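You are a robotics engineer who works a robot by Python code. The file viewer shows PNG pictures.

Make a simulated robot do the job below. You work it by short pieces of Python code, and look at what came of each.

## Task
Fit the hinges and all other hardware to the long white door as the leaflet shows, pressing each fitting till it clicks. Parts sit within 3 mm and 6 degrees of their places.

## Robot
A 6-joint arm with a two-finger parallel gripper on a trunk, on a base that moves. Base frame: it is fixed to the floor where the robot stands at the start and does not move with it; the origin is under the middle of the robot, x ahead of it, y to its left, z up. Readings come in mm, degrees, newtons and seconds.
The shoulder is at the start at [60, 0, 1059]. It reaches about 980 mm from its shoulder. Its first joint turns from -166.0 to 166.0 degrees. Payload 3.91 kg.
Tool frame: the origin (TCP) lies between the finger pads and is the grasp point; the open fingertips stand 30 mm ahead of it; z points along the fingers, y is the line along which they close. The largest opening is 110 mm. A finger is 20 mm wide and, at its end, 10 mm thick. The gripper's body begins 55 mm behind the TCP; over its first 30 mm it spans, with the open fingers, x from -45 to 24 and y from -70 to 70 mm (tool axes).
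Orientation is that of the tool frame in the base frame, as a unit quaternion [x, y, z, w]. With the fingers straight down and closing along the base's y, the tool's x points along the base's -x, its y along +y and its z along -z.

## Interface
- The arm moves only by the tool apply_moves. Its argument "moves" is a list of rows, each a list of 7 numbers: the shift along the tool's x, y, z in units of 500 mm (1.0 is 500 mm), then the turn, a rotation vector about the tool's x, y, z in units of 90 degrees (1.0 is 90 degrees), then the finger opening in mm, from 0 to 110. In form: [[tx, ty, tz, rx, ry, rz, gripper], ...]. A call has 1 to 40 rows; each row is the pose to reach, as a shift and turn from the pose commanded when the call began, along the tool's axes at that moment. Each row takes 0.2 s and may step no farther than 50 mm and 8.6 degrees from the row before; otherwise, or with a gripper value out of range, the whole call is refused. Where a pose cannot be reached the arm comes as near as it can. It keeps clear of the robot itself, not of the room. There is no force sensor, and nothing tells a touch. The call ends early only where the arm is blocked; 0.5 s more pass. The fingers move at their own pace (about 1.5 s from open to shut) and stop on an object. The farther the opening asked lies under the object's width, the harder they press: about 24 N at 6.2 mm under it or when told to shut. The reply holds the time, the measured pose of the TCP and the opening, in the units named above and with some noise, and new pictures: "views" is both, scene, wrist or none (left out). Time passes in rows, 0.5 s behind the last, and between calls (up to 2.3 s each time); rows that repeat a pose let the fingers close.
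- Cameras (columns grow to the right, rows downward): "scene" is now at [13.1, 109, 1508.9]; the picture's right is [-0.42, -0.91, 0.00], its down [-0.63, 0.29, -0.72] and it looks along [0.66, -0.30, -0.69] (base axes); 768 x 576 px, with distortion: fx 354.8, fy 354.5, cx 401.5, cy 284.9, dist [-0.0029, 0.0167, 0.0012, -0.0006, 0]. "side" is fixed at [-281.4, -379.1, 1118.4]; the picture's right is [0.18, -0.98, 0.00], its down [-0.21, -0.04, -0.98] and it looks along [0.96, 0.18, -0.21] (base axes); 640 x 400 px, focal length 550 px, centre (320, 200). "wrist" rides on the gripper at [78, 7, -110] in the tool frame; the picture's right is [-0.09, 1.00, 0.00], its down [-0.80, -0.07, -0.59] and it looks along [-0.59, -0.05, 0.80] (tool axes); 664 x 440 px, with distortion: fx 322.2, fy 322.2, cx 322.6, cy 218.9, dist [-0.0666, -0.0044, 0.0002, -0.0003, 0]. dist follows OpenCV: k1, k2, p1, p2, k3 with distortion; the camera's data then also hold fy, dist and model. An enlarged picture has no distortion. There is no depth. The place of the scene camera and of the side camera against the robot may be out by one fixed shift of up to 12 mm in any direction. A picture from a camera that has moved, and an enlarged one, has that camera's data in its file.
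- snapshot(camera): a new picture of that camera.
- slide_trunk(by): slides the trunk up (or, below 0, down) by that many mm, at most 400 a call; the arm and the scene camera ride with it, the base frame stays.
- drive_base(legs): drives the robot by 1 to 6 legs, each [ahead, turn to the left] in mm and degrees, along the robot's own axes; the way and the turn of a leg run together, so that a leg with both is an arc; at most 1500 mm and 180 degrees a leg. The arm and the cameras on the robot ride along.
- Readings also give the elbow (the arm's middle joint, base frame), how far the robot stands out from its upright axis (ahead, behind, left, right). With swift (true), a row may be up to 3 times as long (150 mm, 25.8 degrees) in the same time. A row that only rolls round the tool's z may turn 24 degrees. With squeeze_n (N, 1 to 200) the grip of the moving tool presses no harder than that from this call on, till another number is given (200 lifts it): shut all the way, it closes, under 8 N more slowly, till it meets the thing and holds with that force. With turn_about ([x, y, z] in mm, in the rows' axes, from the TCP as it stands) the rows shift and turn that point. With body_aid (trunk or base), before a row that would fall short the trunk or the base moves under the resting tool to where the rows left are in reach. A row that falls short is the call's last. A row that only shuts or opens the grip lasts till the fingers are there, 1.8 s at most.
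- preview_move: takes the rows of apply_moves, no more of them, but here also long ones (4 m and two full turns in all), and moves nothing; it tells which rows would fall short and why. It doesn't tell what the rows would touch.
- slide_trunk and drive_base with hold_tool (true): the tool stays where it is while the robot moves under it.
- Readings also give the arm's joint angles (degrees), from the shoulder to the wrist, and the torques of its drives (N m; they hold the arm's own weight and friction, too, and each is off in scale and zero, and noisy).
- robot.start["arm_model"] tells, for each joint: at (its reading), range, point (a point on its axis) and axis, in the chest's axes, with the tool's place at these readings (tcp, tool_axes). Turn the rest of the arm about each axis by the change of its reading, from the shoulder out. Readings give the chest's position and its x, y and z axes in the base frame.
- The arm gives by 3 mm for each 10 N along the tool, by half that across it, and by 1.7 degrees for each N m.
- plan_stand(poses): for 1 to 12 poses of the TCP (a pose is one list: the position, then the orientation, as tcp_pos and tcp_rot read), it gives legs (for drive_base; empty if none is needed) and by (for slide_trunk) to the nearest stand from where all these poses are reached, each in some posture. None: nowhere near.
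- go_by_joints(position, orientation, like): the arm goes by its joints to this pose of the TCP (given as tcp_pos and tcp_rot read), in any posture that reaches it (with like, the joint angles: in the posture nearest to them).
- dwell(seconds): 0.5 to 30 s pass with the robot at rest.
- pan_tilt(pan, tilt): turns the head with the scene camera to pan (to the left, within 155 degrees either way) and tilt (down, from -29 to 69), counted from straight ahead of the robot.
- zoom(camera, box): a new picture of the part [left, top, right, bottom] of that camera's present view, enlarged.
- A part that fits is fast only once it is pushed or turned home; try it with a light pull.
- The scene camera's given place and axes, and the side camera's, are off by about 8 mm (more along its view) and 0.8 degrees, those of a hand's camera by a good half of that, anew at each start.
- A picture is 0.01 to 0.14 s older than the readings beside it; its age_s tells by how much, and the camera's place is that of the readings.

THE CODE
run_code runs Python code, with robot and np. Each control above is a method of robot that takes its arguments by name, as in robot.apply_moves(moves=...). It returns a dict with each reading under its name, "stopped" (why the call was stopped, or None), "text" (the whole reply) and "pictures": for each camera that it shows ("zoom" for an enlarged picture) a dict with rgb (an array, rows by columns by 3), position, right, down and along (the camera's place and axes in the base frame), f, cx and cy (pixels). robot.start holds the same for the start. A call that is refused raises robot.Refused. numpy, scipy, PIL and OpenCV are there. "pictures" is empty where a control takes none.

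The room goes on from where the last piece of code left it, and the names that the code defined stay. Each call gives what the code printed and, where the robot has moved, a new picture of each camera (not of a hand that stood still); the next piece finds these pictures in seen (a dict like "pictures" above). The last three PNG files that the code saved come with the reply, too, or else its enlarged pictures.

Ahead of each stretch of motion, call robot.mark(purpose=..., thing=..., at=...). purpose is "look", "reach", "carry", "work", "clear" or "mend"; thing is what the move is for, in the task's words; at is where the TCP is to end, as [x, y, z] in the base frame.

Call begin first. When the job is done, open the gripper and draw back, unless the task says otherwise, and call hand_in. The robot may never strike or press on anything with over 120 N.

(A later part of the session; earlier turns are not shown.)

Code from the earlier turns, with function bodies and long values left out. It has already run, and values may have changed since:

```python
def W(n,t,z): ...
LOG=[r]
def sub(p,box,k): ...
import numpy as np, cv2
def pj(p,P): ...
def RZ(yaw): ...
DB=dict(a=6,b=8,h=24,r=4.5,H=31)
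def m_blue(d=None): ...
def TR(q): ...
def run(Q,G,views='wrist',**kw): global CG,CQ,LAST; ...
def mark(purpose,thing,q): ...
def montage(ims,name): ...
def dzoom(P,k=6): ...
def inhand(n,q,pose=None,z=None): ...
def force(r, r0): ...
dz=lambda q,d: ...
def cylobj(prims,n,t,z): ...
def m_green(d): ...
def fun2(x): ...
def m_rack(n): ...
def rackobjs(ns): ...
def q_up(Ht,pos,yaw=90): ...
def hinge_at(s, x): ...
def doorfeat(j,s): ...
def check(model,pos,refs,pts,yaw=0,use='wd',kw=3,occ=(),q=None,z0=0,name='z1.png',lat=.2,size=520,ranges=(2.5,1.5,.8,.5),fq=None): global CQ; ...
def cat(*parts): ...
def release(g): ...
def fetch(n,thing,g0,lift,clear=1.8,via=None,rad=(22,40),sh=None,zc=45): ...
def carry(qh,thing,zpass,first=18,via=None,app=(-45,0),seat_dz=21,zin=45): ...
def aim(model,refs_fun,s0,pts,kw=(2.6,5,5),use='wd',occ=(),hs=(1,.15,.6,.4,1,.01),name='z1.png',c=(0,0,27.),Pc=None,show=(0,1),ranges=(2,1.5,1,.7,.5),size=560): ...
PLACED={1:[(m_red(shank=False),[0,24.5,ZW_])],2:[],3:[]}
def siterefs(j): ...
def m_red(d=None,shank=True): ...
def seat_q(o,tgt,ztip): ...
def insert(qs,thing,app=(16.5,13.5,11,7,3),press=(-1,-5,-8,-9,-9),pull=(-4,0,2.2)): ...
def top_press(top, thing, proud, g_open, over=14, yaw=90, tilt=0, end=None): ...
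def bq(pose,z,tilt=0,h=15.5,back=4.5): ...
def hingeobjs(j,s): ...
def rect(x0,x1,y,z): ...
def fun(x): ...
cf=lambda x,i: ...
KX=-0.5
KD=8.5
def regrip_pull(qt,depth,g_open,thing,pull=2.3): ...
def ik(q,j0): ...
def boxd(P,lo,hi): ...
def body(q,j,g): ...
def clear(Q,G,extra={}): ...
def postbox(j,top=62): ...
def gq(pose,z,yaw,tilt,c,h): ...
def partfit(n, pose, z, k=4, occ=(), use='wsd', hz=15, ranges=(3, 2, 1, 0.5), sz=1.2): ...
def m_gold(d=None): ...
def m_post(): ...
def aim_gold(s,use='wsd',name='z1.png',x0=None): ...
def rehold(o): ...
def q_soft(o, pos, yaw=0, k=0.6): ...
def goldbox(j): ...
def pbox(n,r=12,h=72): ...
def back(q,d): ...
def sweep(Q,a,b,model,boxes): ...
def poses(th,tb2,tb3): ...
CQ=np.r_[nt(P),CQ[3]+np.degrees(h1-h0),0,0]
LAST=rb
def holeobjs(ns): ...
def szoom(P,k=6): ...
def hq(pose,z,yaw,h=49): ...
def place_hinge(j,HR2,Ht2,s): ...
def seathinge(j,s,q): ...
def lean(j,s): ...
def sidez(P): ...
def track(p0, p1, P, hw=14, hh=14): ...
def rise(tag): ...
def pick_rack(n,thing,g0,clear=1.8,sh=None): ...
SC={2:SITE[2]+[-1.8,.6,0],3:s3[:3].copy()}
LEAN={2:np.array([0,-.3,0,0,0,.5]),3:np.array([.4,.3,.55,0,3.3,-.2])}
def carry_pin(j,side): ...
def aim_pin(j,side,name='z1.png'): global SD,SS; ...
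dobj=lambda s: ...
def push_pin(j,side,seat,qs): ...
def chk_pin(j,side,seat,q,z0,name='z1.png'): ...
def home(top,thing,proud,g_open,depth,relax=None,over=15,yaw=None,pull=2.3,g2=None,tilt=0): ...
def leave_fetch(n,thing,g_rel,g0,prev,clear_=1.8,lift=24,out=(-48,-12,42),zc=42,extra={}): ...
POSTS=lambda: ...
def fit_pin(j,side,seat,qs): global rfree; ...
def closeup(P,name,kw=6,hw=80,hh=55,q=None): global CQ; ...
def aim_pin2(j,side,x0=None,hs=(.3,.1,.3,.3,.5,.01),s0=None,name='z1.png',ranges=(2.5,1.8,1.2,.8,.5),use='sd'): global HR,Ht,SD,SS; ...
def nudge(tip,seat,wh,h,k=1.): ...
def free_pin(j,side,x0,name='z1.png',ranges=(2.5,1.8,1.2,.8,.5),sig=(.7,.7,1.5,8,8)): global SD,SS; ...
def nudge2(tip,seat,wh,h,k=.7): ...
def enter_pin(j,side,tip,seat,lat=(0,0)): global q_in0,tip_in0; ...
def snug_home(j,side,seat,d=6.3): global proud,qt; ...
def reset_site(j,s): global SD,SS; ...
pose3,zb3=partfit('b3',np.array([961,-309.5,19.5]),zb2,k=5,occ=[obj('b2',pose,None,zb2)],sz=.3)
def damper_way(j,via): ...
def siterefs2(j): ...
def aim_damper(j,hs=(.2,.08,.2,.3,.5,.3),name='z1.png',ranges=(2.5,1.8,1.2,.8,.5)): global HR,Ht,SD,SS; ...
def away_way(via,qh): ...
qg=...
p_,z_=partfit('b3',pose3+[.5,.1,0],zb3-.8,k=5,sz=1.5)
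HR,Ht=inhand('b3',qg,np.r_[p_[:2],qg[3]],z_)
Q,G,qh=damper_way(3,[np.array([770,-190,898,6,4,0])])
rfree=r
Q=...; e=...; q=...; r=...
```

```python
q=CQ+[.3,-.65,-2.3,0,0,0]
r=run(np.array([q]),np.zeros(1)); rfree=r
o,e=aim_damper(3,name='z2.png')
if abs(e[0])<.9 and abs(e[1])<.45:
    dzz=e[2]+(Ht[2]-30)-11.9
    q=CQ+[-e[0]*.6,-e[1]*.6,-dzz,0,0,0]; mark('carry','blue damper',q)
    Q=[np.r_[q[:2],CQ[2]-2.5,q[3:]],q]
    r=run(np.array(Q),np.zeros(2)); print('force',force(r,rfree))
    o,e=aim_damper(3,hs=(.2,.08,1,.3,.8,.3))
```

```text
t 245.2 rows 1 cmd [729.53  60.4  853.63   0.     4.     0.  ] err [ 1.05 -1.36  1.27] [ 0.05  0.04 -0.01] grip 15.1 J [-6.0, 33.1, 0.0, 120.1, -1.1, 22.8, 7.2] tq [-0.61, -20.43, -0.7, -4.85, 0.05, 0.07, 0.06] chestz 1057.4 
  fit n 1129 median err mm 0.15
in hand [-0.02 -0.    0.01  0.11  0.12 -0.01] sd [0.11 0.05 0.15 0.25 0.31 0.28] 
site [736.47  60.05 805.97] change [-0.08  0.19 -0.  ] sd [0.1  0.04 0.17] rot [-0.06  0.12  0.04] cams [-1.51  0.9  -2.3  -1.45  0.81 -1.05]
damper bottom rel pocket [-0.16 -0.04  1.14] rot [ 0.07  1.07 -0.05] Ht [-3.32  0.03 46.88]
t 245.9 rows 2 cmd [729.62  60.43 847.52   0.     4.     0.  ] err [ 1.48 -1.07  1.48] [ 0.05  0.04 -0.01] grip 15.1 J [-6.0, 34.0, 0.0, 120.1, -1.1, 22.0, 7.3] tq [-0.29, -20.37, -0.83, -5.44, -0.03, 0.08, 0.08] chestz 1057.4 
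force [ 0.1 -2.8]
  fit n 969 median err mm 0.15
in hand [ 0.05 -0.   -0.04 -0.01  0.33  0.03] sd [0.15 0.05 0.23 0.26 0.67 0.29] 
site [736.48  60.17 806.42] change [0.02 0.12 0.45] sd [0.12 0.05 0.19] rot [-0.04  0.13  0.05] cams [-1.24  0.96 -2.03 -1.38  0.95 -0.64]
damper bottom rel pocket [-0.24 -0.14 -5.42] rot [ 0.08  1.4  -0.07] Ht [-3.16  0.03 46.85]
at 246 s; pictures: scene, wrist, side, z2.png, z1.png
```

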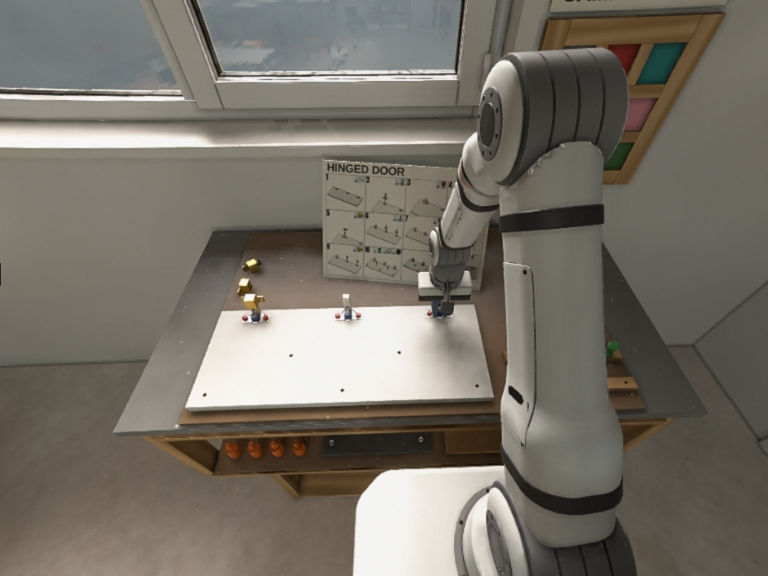

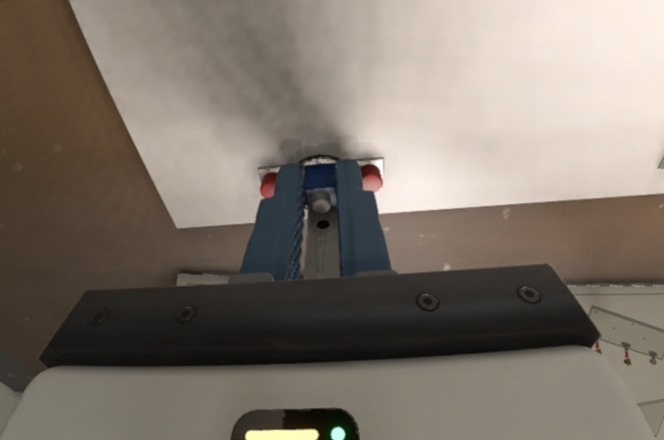

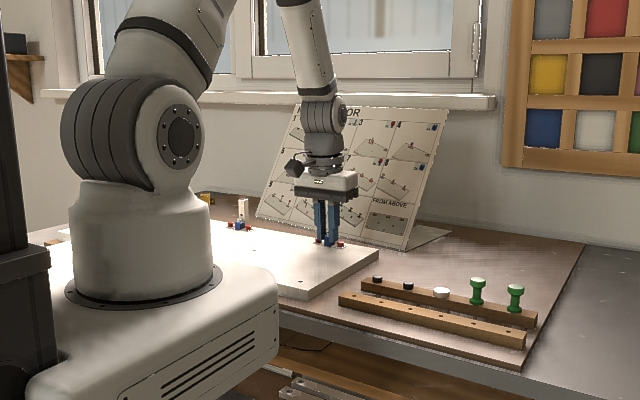

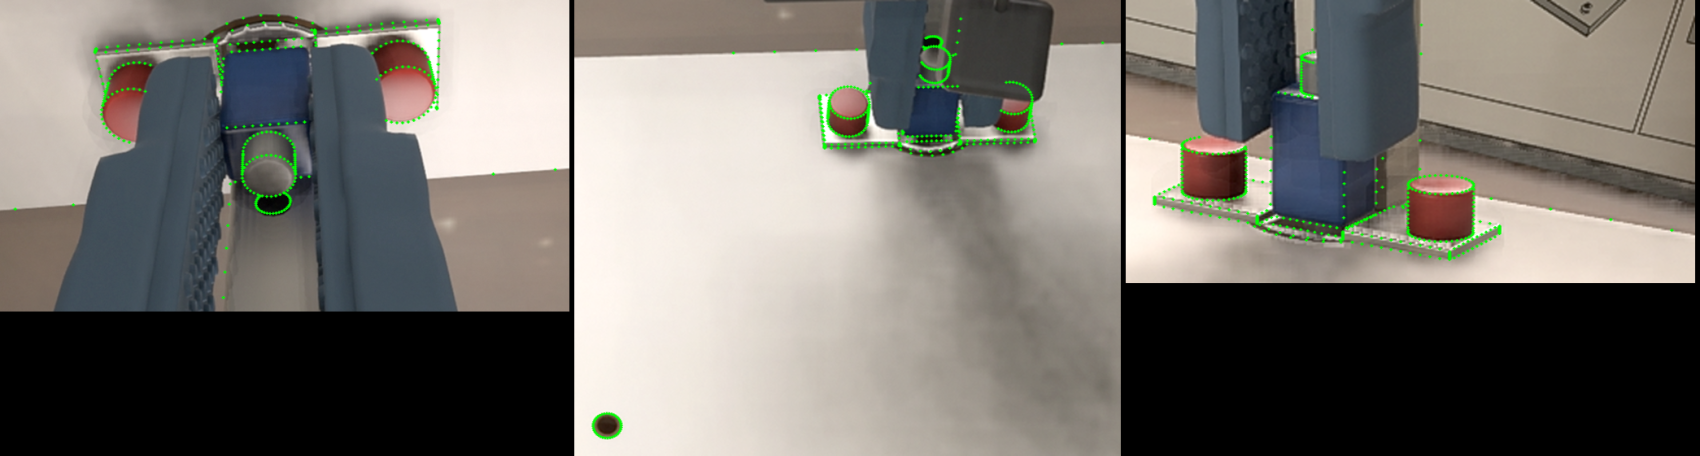

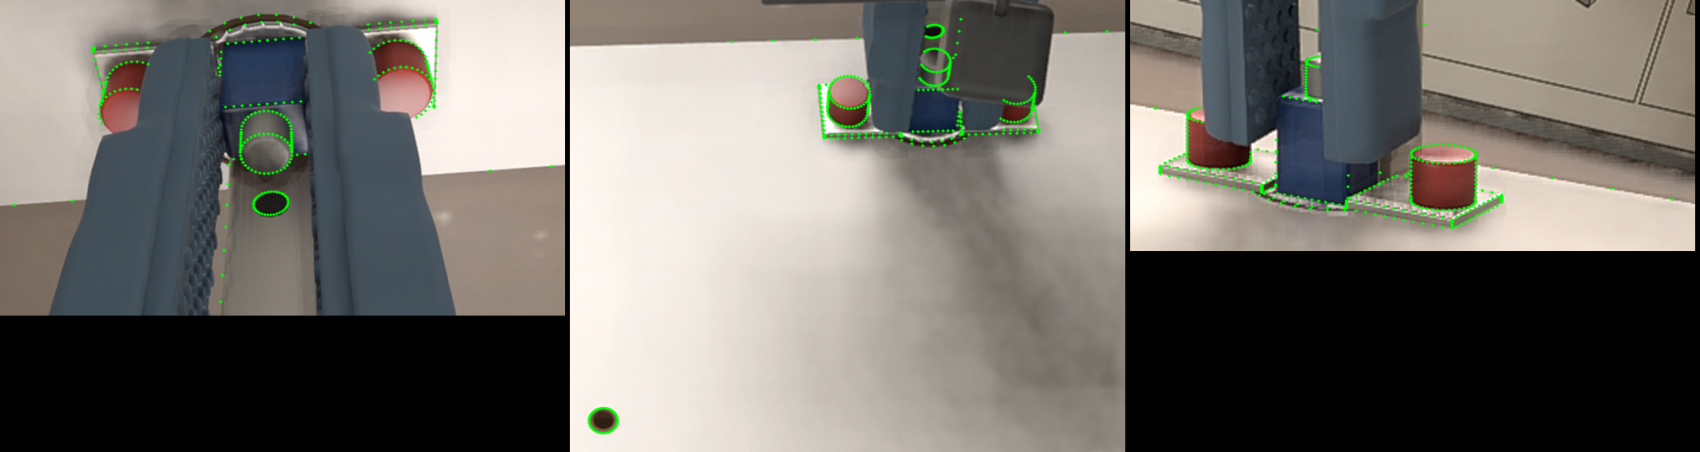

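```python
seat=SC[3]+[KX+LEAN[3][0],LEAN[3][1],-KD]
qt=home(seat+[-4.5,0,DB['H']],'blue damper',3.2,22,5.3,relax=dz(CQ,.6),over=14,yaw=0)
x=check(m_blue(),seat,siterefs2(3)(SC[3]),[W(*SC[3])+[0,0,8]],q=qt,occ=[dobj(SC[3])],use='wsd',kw=2.8,ranges=(3,2,1.3,.8,.5),name='z2.png')
if abs(x[2])<.7:
    r=regrip_pull(qt,5.0,16,'blue damper'); print(force(r,rfree),r['gripper_width'])
    x=check(m_blue(),seat,siterefs2(3)(SC[3]),[W(*SC[3])+[0,0,8]],occ=[dobj(SC[3])],use='wsd',kw=2.8,ranges=(3,2,1.3,.8,.5))
```

```text
t 249.2 rows 11 cmd [731.78  60.59 844.02   0.     0.     0.  ] err [ 1.04 -0.99 17.08] [ 0.24 -0.65 -0.23] grip 0.0 J [-5.7, 34.0, 0.0, 117.1, 0.3, 28.3, 5.7] tq [-0.1, -4.03, -0.65, 0.4, 0.05, -0.67, 0.1] chestz 1059.2 
force [35.  24.5]
  fit n 1099 median err mm 0.14
part off [ 0.04 -0.06  0.2 ] sd z 0.18 rot [ 0.27  0.26 -0.03] hand shift [0.43 0.21 1.22] [ 0.15 -0.12 -0.03]
t 251.7 rows 6 cmd [731.78  60.59 855.32   0.     0.     0.  ] err [ 0.78 -1.95  1.88] [ 0.13 -0.09 -0.12] grip 7.8 J [-5.7, 34.1, 0.0, 117.2, 0.4, 28.5, 5.6] tq [-0.5, -20.38, -1.19, -5.42, 0.15, 0.28, -0.05] chestz 1057.5 
[ 0.1 -2.7] 7.8
  fit n 1094 median err mm 0.14
part off [ 0.25  0.03 -0.79] sd z 0.26 rot [-0.14  1.4   0.06] hand shift [-0.05  0.14 -2.83] [ 0.26 -0.42 -0.14]
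at 252 s; pictures: scene, wrist, side, z2.png, z1.png
```

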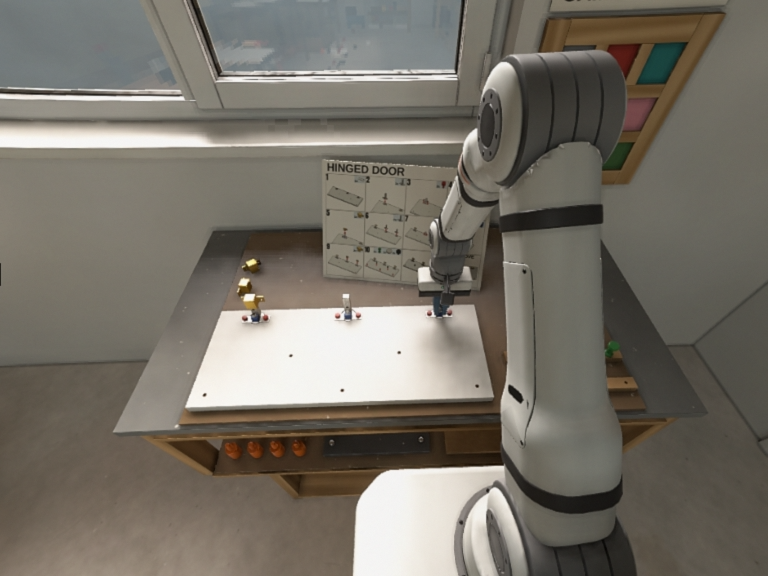

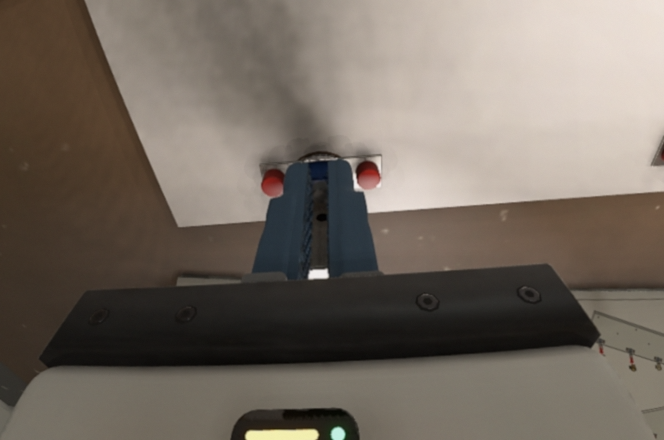

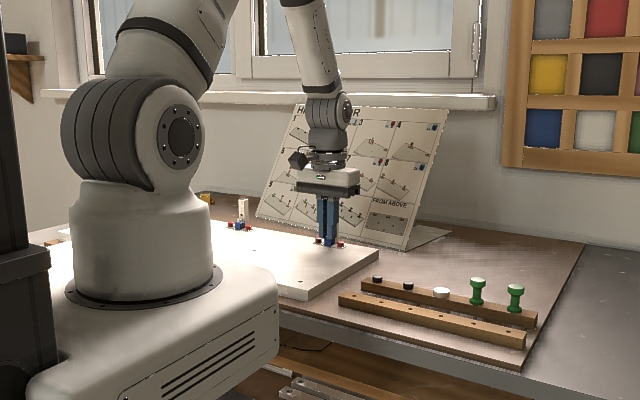

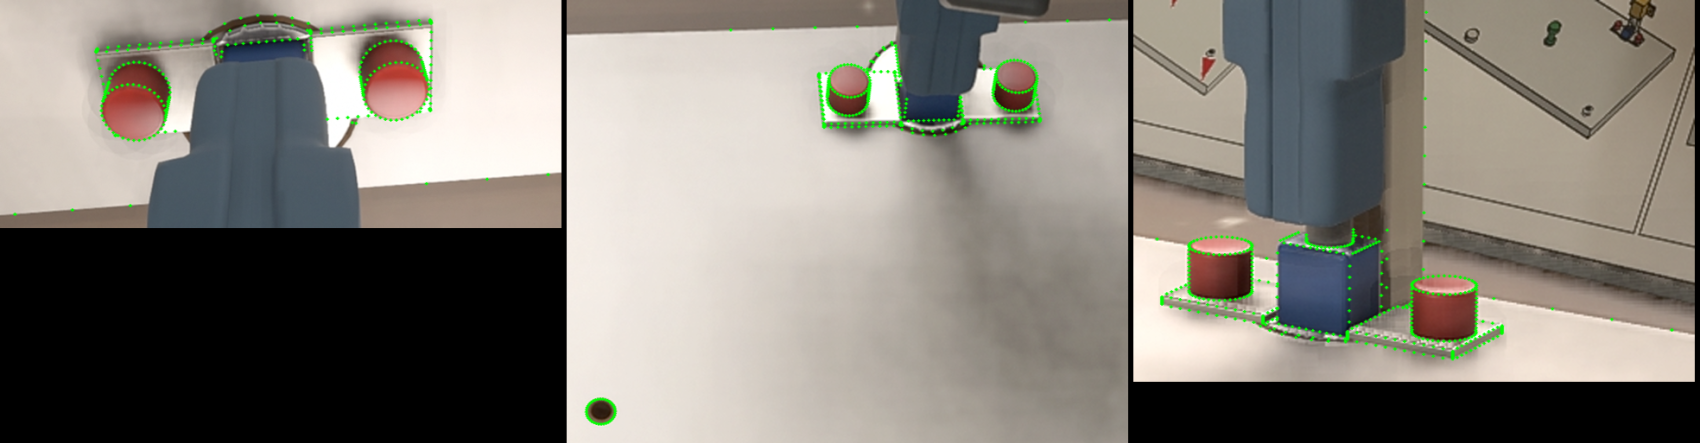

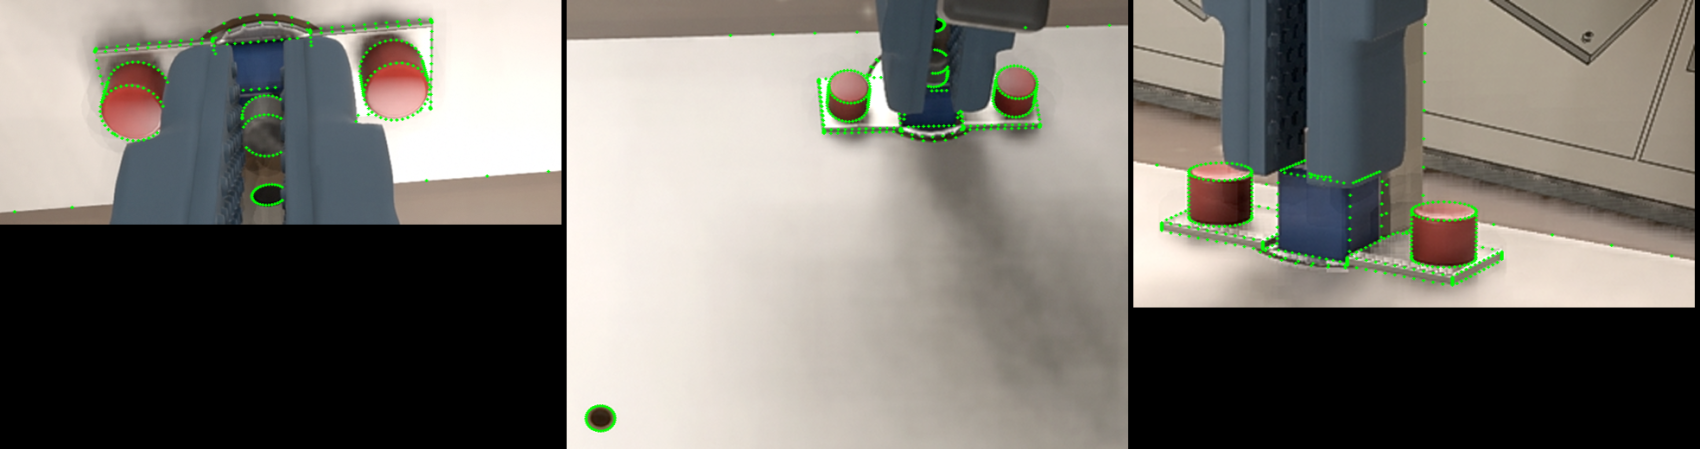

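```python
p=dzoom(W(*SC[3])+[0,0,12]); uv=pj(p,(W(*SC[3])+[0,0,12])[None])[0][0].astype(int)
s_=sub(p,(uv[0]-110,uv[1]-70,uv[0]+110,uv[1]+70),7)
im=(np.clip(s_['rgb']/200.,0,1)**.55*255).astype(np.uint8)
montage([im],'z2.png')
r2=robot.snapshot(camera='wrist'); print({k:v for k,v in r2.items() if k not in('pictures','text')})
print(rfree['joint torques'],LAST['joint torques'])
```

```text
{'stopped': None, 'taken': ''}
[-0.61, -20.43, -0.7, -4.85, 0.05, 0.07, 0.06] [-0.5, -20.38, -1.19, -5.42, 0.15, 0.28, -0.05]
at 252 s; pictures: z2.png
```

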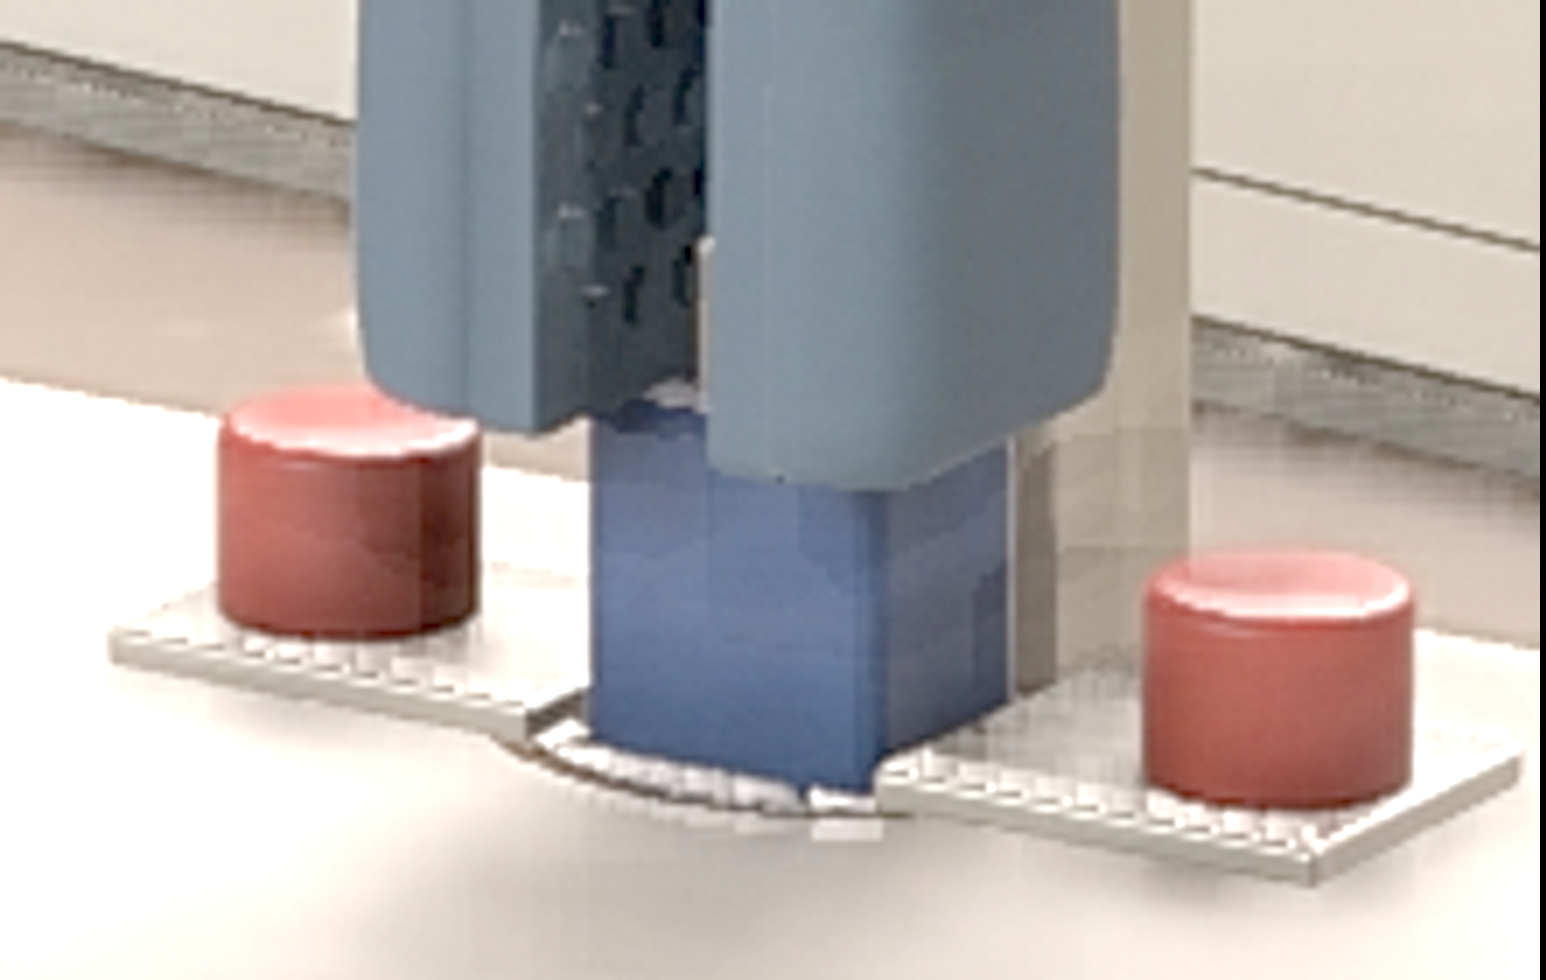

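```python
r0=LAST; im0=im
r=run(np.array([dz(CQ,2.0)]),np.zeros(1)); print(force(r,r0),force(r,rfree),r['gripper_width'])
p=dzoom(W(*SC[3])+[0,0,12]); s_=sub(p,(uv[0]-110,uv[1]-70,uv[0]+110,uv[1]+70),7)
im=(np.clip(s_['rgb']/200.,0,1)**.55*255).astype(np.uint8)
montage([im0[150:900,300:1150],im[150:900,300:1150]],'z2.png')
```

```text
t 252.2 rows 1 cmd [731.78  60.59 857.32   0.     0.     0.  ] err [ 0.43 -0.8   2.58] [ 0.11  0.02 -0.12] grip 7.8 J [-5.7, 33.9, 0.0, 117.2, 0.4, 28.8, 5.6] tq [0.32, -20.9, -1.38, -5.57, 0.09, 0.31, 0.12] chestz 1057.5 
[-1.1 -0.7] [-1.  -3.4] 7.8
at 252 s; pictures: scene, wrist, side, z2.png
```

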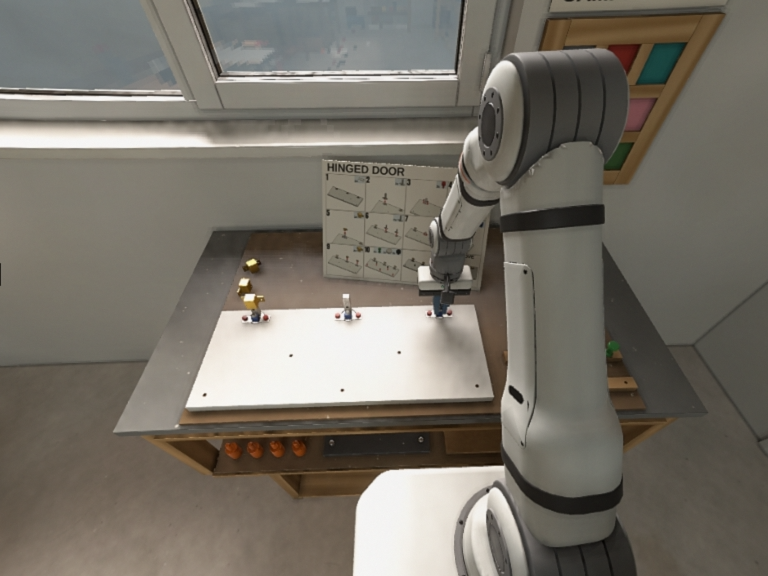

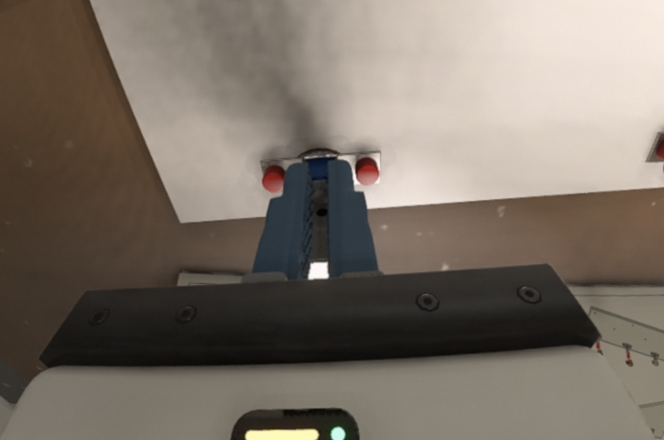

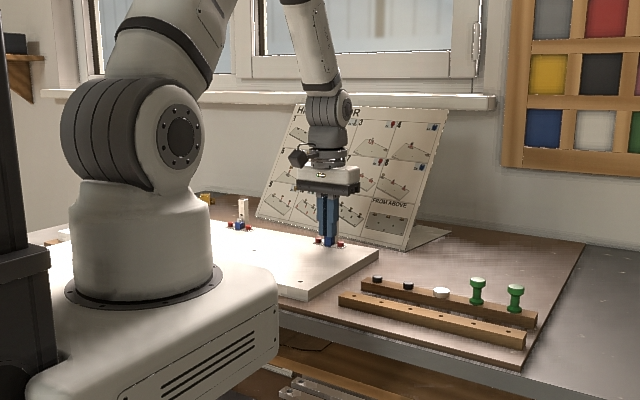

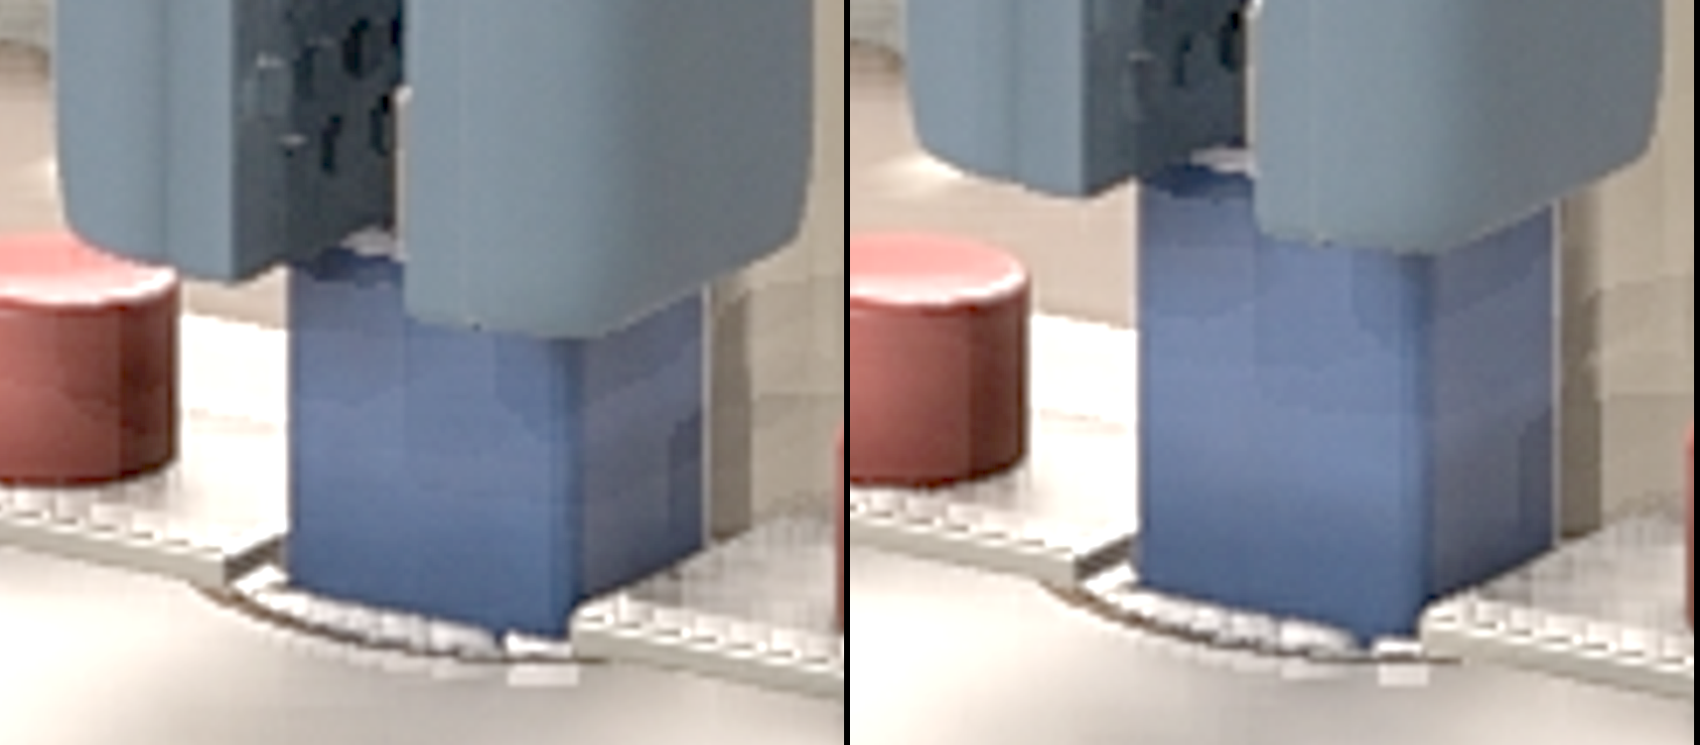

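```python
mark('mend','blue damper',dz(CQ,7))
r=run(np.array([dz(CQ,3.5),dz(CQ,7)]),np.zeros(2)); rfree=r
HR=TR(CQ)[1].T@RZ(0); Ht=np.array([-4.5,0,30+25.1])
o,e=aim_damper(3,hs=(.7,.15,.8,.5,1,1),ranges=(3,2,1.5,1,.7,.5))
for i,l in enumerate(LOG[-3:]): print(type(l))
```

```text
t 252.9 rows 2 cmd [731.78  60.59 864.32   0.     0.     0.  ] err [ 0.87 -2.46  1.38] [ 0.11  0.02 -0.12] grip 7.8 J [-5.7, 33.1, 0.0, 117.3, 0.4, 29.5, 5.6] tq [-0.42, -21.01, -1.4, -5.39, 0.09, 0.31, 0.13] chestz 1057.4 
  fit n 1147 median err mm 0.14
in hand [-1.23  0.02  0.32  0.08  0.69  0.03] sd [0.2  0.11 0.31 0.35 0.39 0.82] 
site [736.65  59.85 807.76] change [ 0.17 -0.32  1.34] sd [0.11 0.04 0.23] rot [-0.04  0.08  0.04] cams [-1.25  0.59 -0.61 -1.21  0.62  0.73]
damper bottom rel pocket [0.72 0.3  1.09] rot [-0.08  0.69 -0.03] Ht [-5.39 -0.03 55.47]
<class 'dict'>
<class 'dict'>
<class 'dict'>
at 253 s; pictures: scene, wrist, side, z1.png
```

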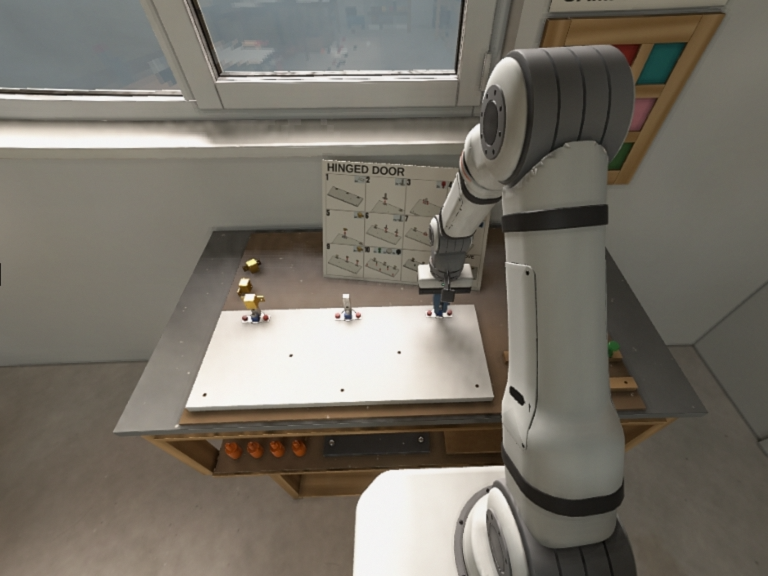

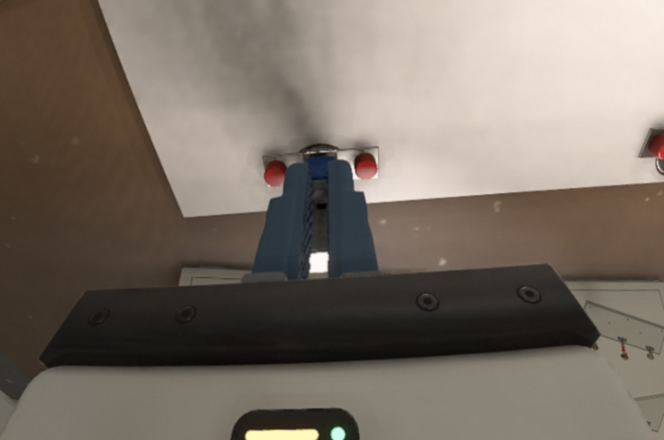

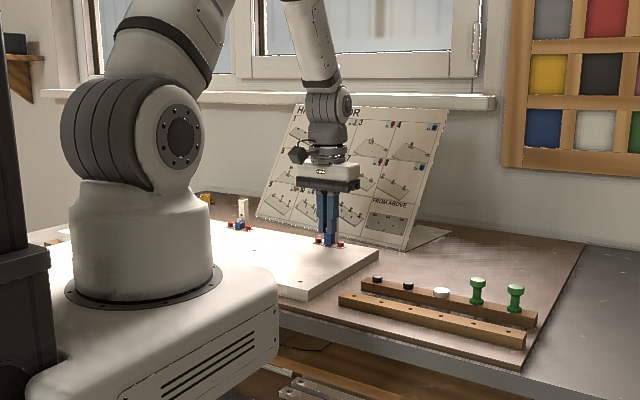

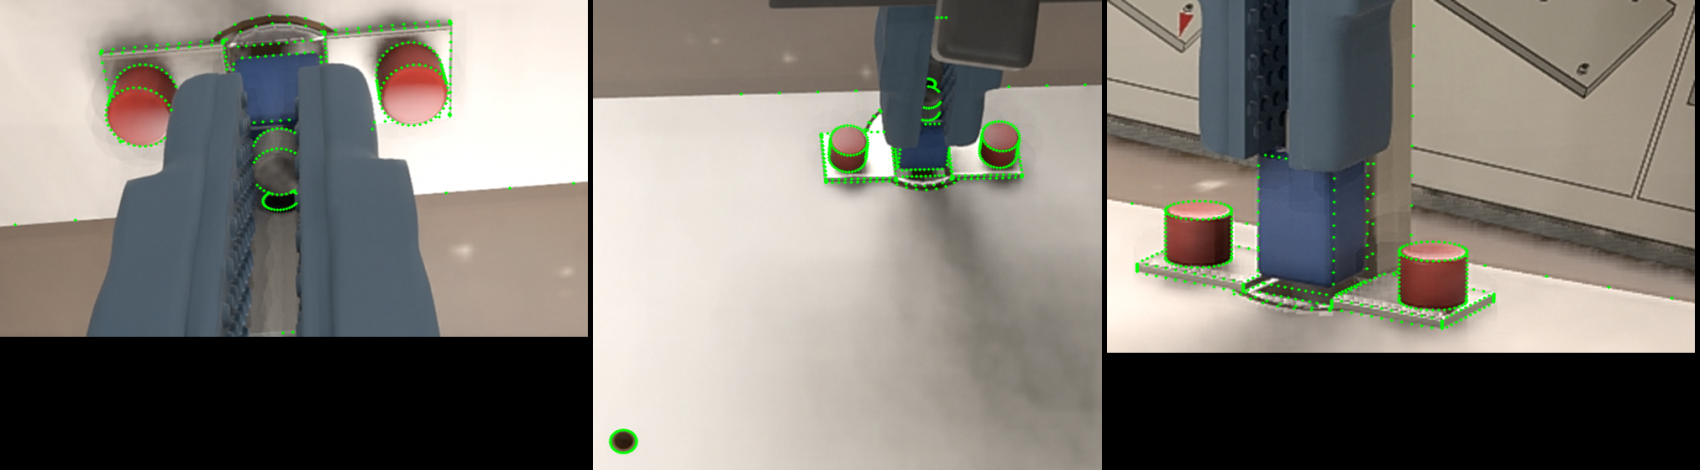

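```python
q0=CQ.copy()
Q=[q0+[-.5,-.1,5,0,0,0],q0+[-.8,-.2,6,0,0,0],q0+[-.8,-.2,2.5,0,0,0],q0+[-.8,-.2,-.8,0,0,0]]
mark('mend','blue damper',Q[-1])
r=run(np.array(Q),np.zeros(4)); rfree=r
o,e=aim_damper(3,hs=(.3,.1,.3,.3,.5,.5),name='z2.png')
if abs(e[0])<.9 and abs(e[1])<.45:
    dzz=e[2]+8.5+2.5
    q=CQ+[-e[0]*.6,-e[1]*.6,-dzz,0,0,0]; mark('work','blue damper',q)
    Q=[np.r_[q[:2],CQ[2]-2.5,q[3:]],np.r_[q[:2],CQ[2]-7,q[3:]],q]
    r=run(np.array(Q),np.zeros(3)); print('force',force(r,rfree))
    o,e=aim_damper(3,hs=(.2,.08,1,.3,.8,.3),ranges=(3.5,2.5,1.8,1.2,.8,.5))
```

```text
t 254.1 rows 4 cmd [730.98  60.39 863.52   0.     0.     0.  ] err [ 1.37 -2.05  1.88] [ 0.11  0.02 -0.12] grip 7.8 J [-5.7, 33.1, 0.0, 117.3, 0.4, 29.5, 5.6] tq [0.09, -20.51, -1.21, -5.69, 0.06, 0.05, 0.05] chestz 1057.4 
  fit n 1162 median err mm 0.16
in hand [-0.07  0.02  0.01 -0.05  0.14 -0.01] sd [0.15 0.08 0.21 0.25 0.32 0.47] 
site [736.19  59.47 806.91] change [-0.46 -0.38 -0.85] sd [0.1  0.04 0.2 ] rot [-0.04  0.11  0.04] cams [-1.83  0.2  -1.29 -1.66  0.24 -0.11]
damper bottom rel pocket [0.38 0.53 1.12] rot [-0.03  0.82 -0.02] Ht [-5.39  0.02 55.49]
at 254 s; pictures: scene, wrist, side, z2.png
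```

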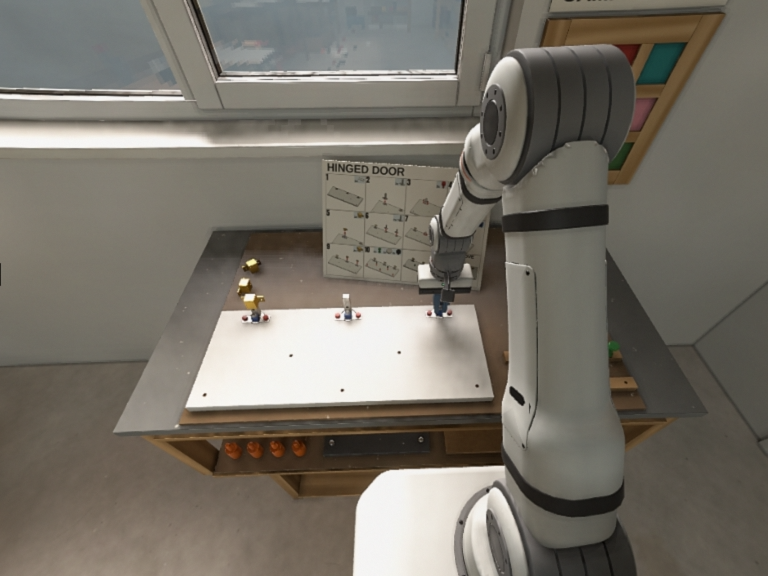

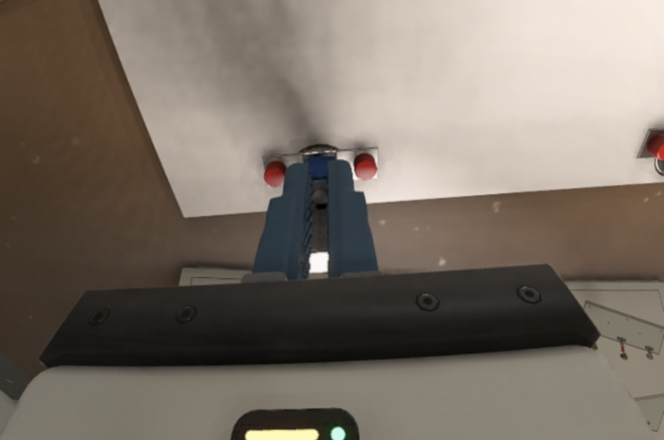

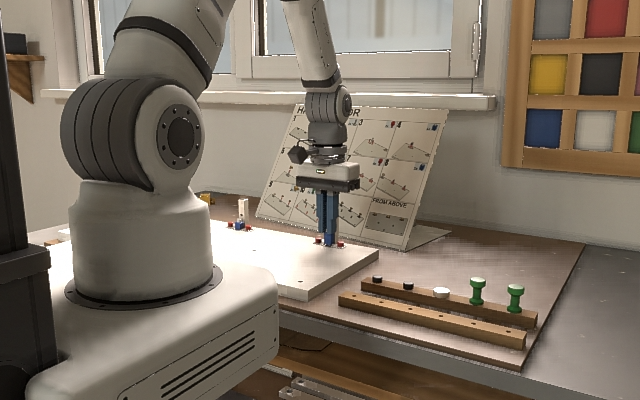

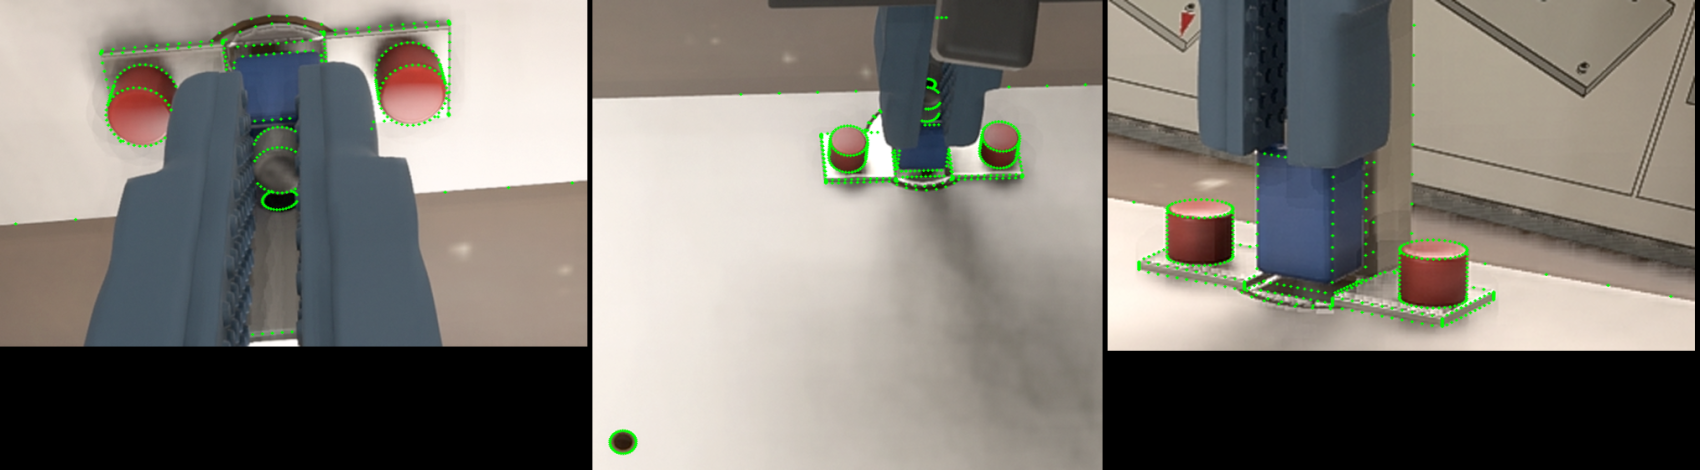

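```python
q0=CQ.copy(); site_free=SC[3].copy()
Q=[q0+[-.2,-.6,-.5,0,0,0],q0+[-.2,-.6,-2.5,0,0,0],q0+[-.2,-.6,-6,0,0,0]]
r=run(np.array(Q),np.zeros(3)); print('force',force(r,rfree))
o,e=aim_damper(3,hs=(.2,.08,.6,.3,.8,.3),ranges=(3.5,2.5,1.8,1.2,.8,.5))
```

```text
t 255.1 rows 3 cmd [730.78  59.79 857.52   0.     0.     0.  ] err [ 0.87 -1.3   1.18] [ 0.11  0.02 -0.12] grip 7.8 J [-5.6, 33.9, 0.0, 117.3, 0.4, 28.7, 5.5] tq [0.36, -21.62, -1.46, -5.89, 0.1, 0.28, 0.01] chestz 1057.4 
force [-2.4 -0.9]
  fit n 1065 median err mm 0.16
in hand [ 0.07  0.01 -0.28 -0.06  0.54  0.  ] sd [0.16 0.07 0.28 0.28 0.71 0.29] 
site [736.06  59.97 807.37] change [-0.13  0.5   0.46] sd [0.12 0.04 0.23] rot [-0.04  0.1   0.04] cams [-1.74  0.84 -1.23 -2.    0.7   0.4 ]
damper bottom rel pocket [-0.02 -0.53 -5.11] rot [ 0.03  1.36 -0.02] Ht [-5.06  0.06 55.25]
at 255 s; pictures: scene, wrist, side, z1.png
```

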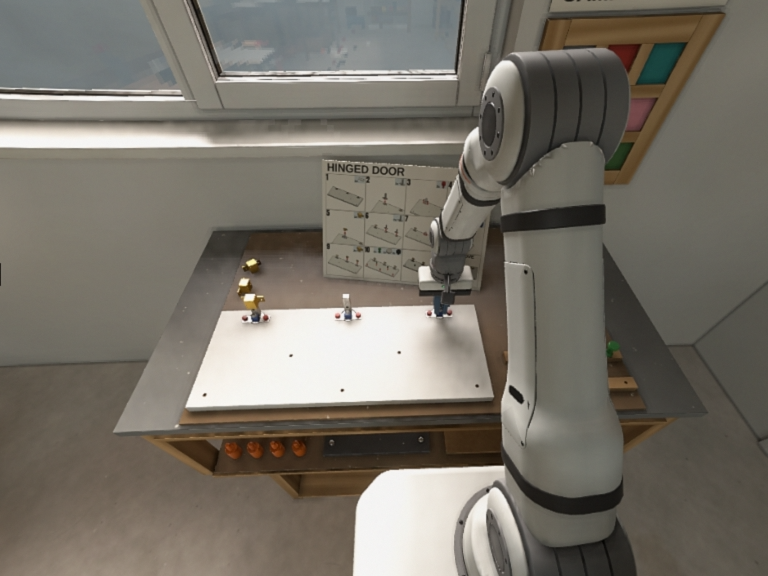

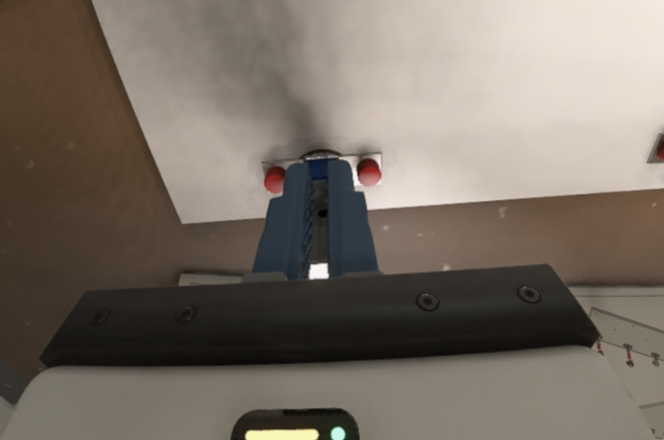

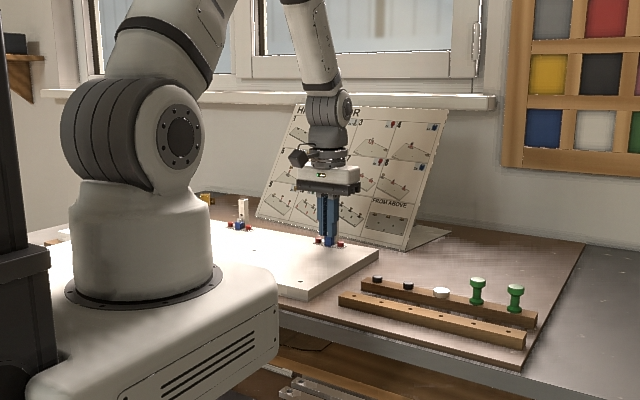

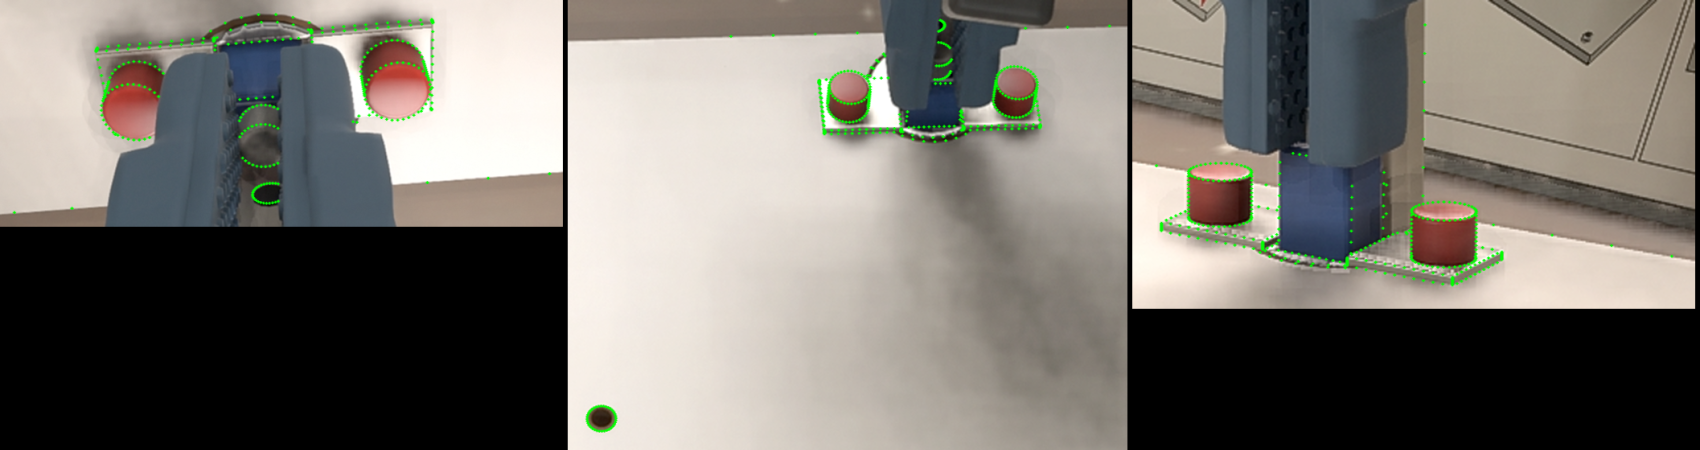

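```python
def dpic(P,hw=60,hh=55,k=7):
    p=dzoom(P); uv=pj(p,P[None])[0][0].astype(int); s_=sub(p,(uv[0]-hw,uv[1]-hh,uv[0]+hw,uv[1]+hh),k)
    return (np.clip(s_['rgb']/200.,0,1)**.55*255).astype(np.uint8)
P3=W(737,60,818)
q0=CQ.copy()+[0,.3,0,0,0,0]; qc=dz(q0,-4.8)
mark('work','blue damper',qc)
r=run(np.array([dz(q0,-d) for d in (3,7,12,17,22,22)]),np.zeros(6)); print('force',force(r,rfree),r['gripper_width']); i1=dpic(P3,75)
r=run(np.array([dz(qc,d) for d in (-8,-1,1.5,3.6)]),np.zeros(4)); print('force',force(r,rfree),r['gripper_width']); i2=dpic(P3,75)
montage([cv2.resize(i1,None,fx=.9,fy=.9),cv2.resize(i2,None,fx=.9,fy=.9)],'z2.png')
```

```text
t 256.3 rows 6 cmd [730.78  60.09 835.52   0.     0.     0.  ] err [ 1.63 -1.08 18.08] [ 0.15 -0.79 -0.12] grip 7.8 J [-5.7, 34.8, 0.0, 117.4, 0.3, 27.2, 5.6] tq [0.13, -3.41, -0.8, 0.04, 0.03, -0.69, 0.07] chestz 1059.7 
force [36.6 27.5] 7.8
t 257.5 rows 4 cmd [730.78  60.09 856.32   0.     0.     0.  ] err [ 0.53 -1.3   2.18] [ 0.25 -0.07 -0.12] grip 7.8 J [-5.6, 34.0, 0.0, 117.3, 0.4, 28.6, 5.5] tq [0.34, -20.47, -0.92, -5.46, 0.1, -0.01, 0.05] chestz 1058.4 
force [0.1 1.1] 7.8
at 257 s; pictures: scene, wrist, side, z2.png
```

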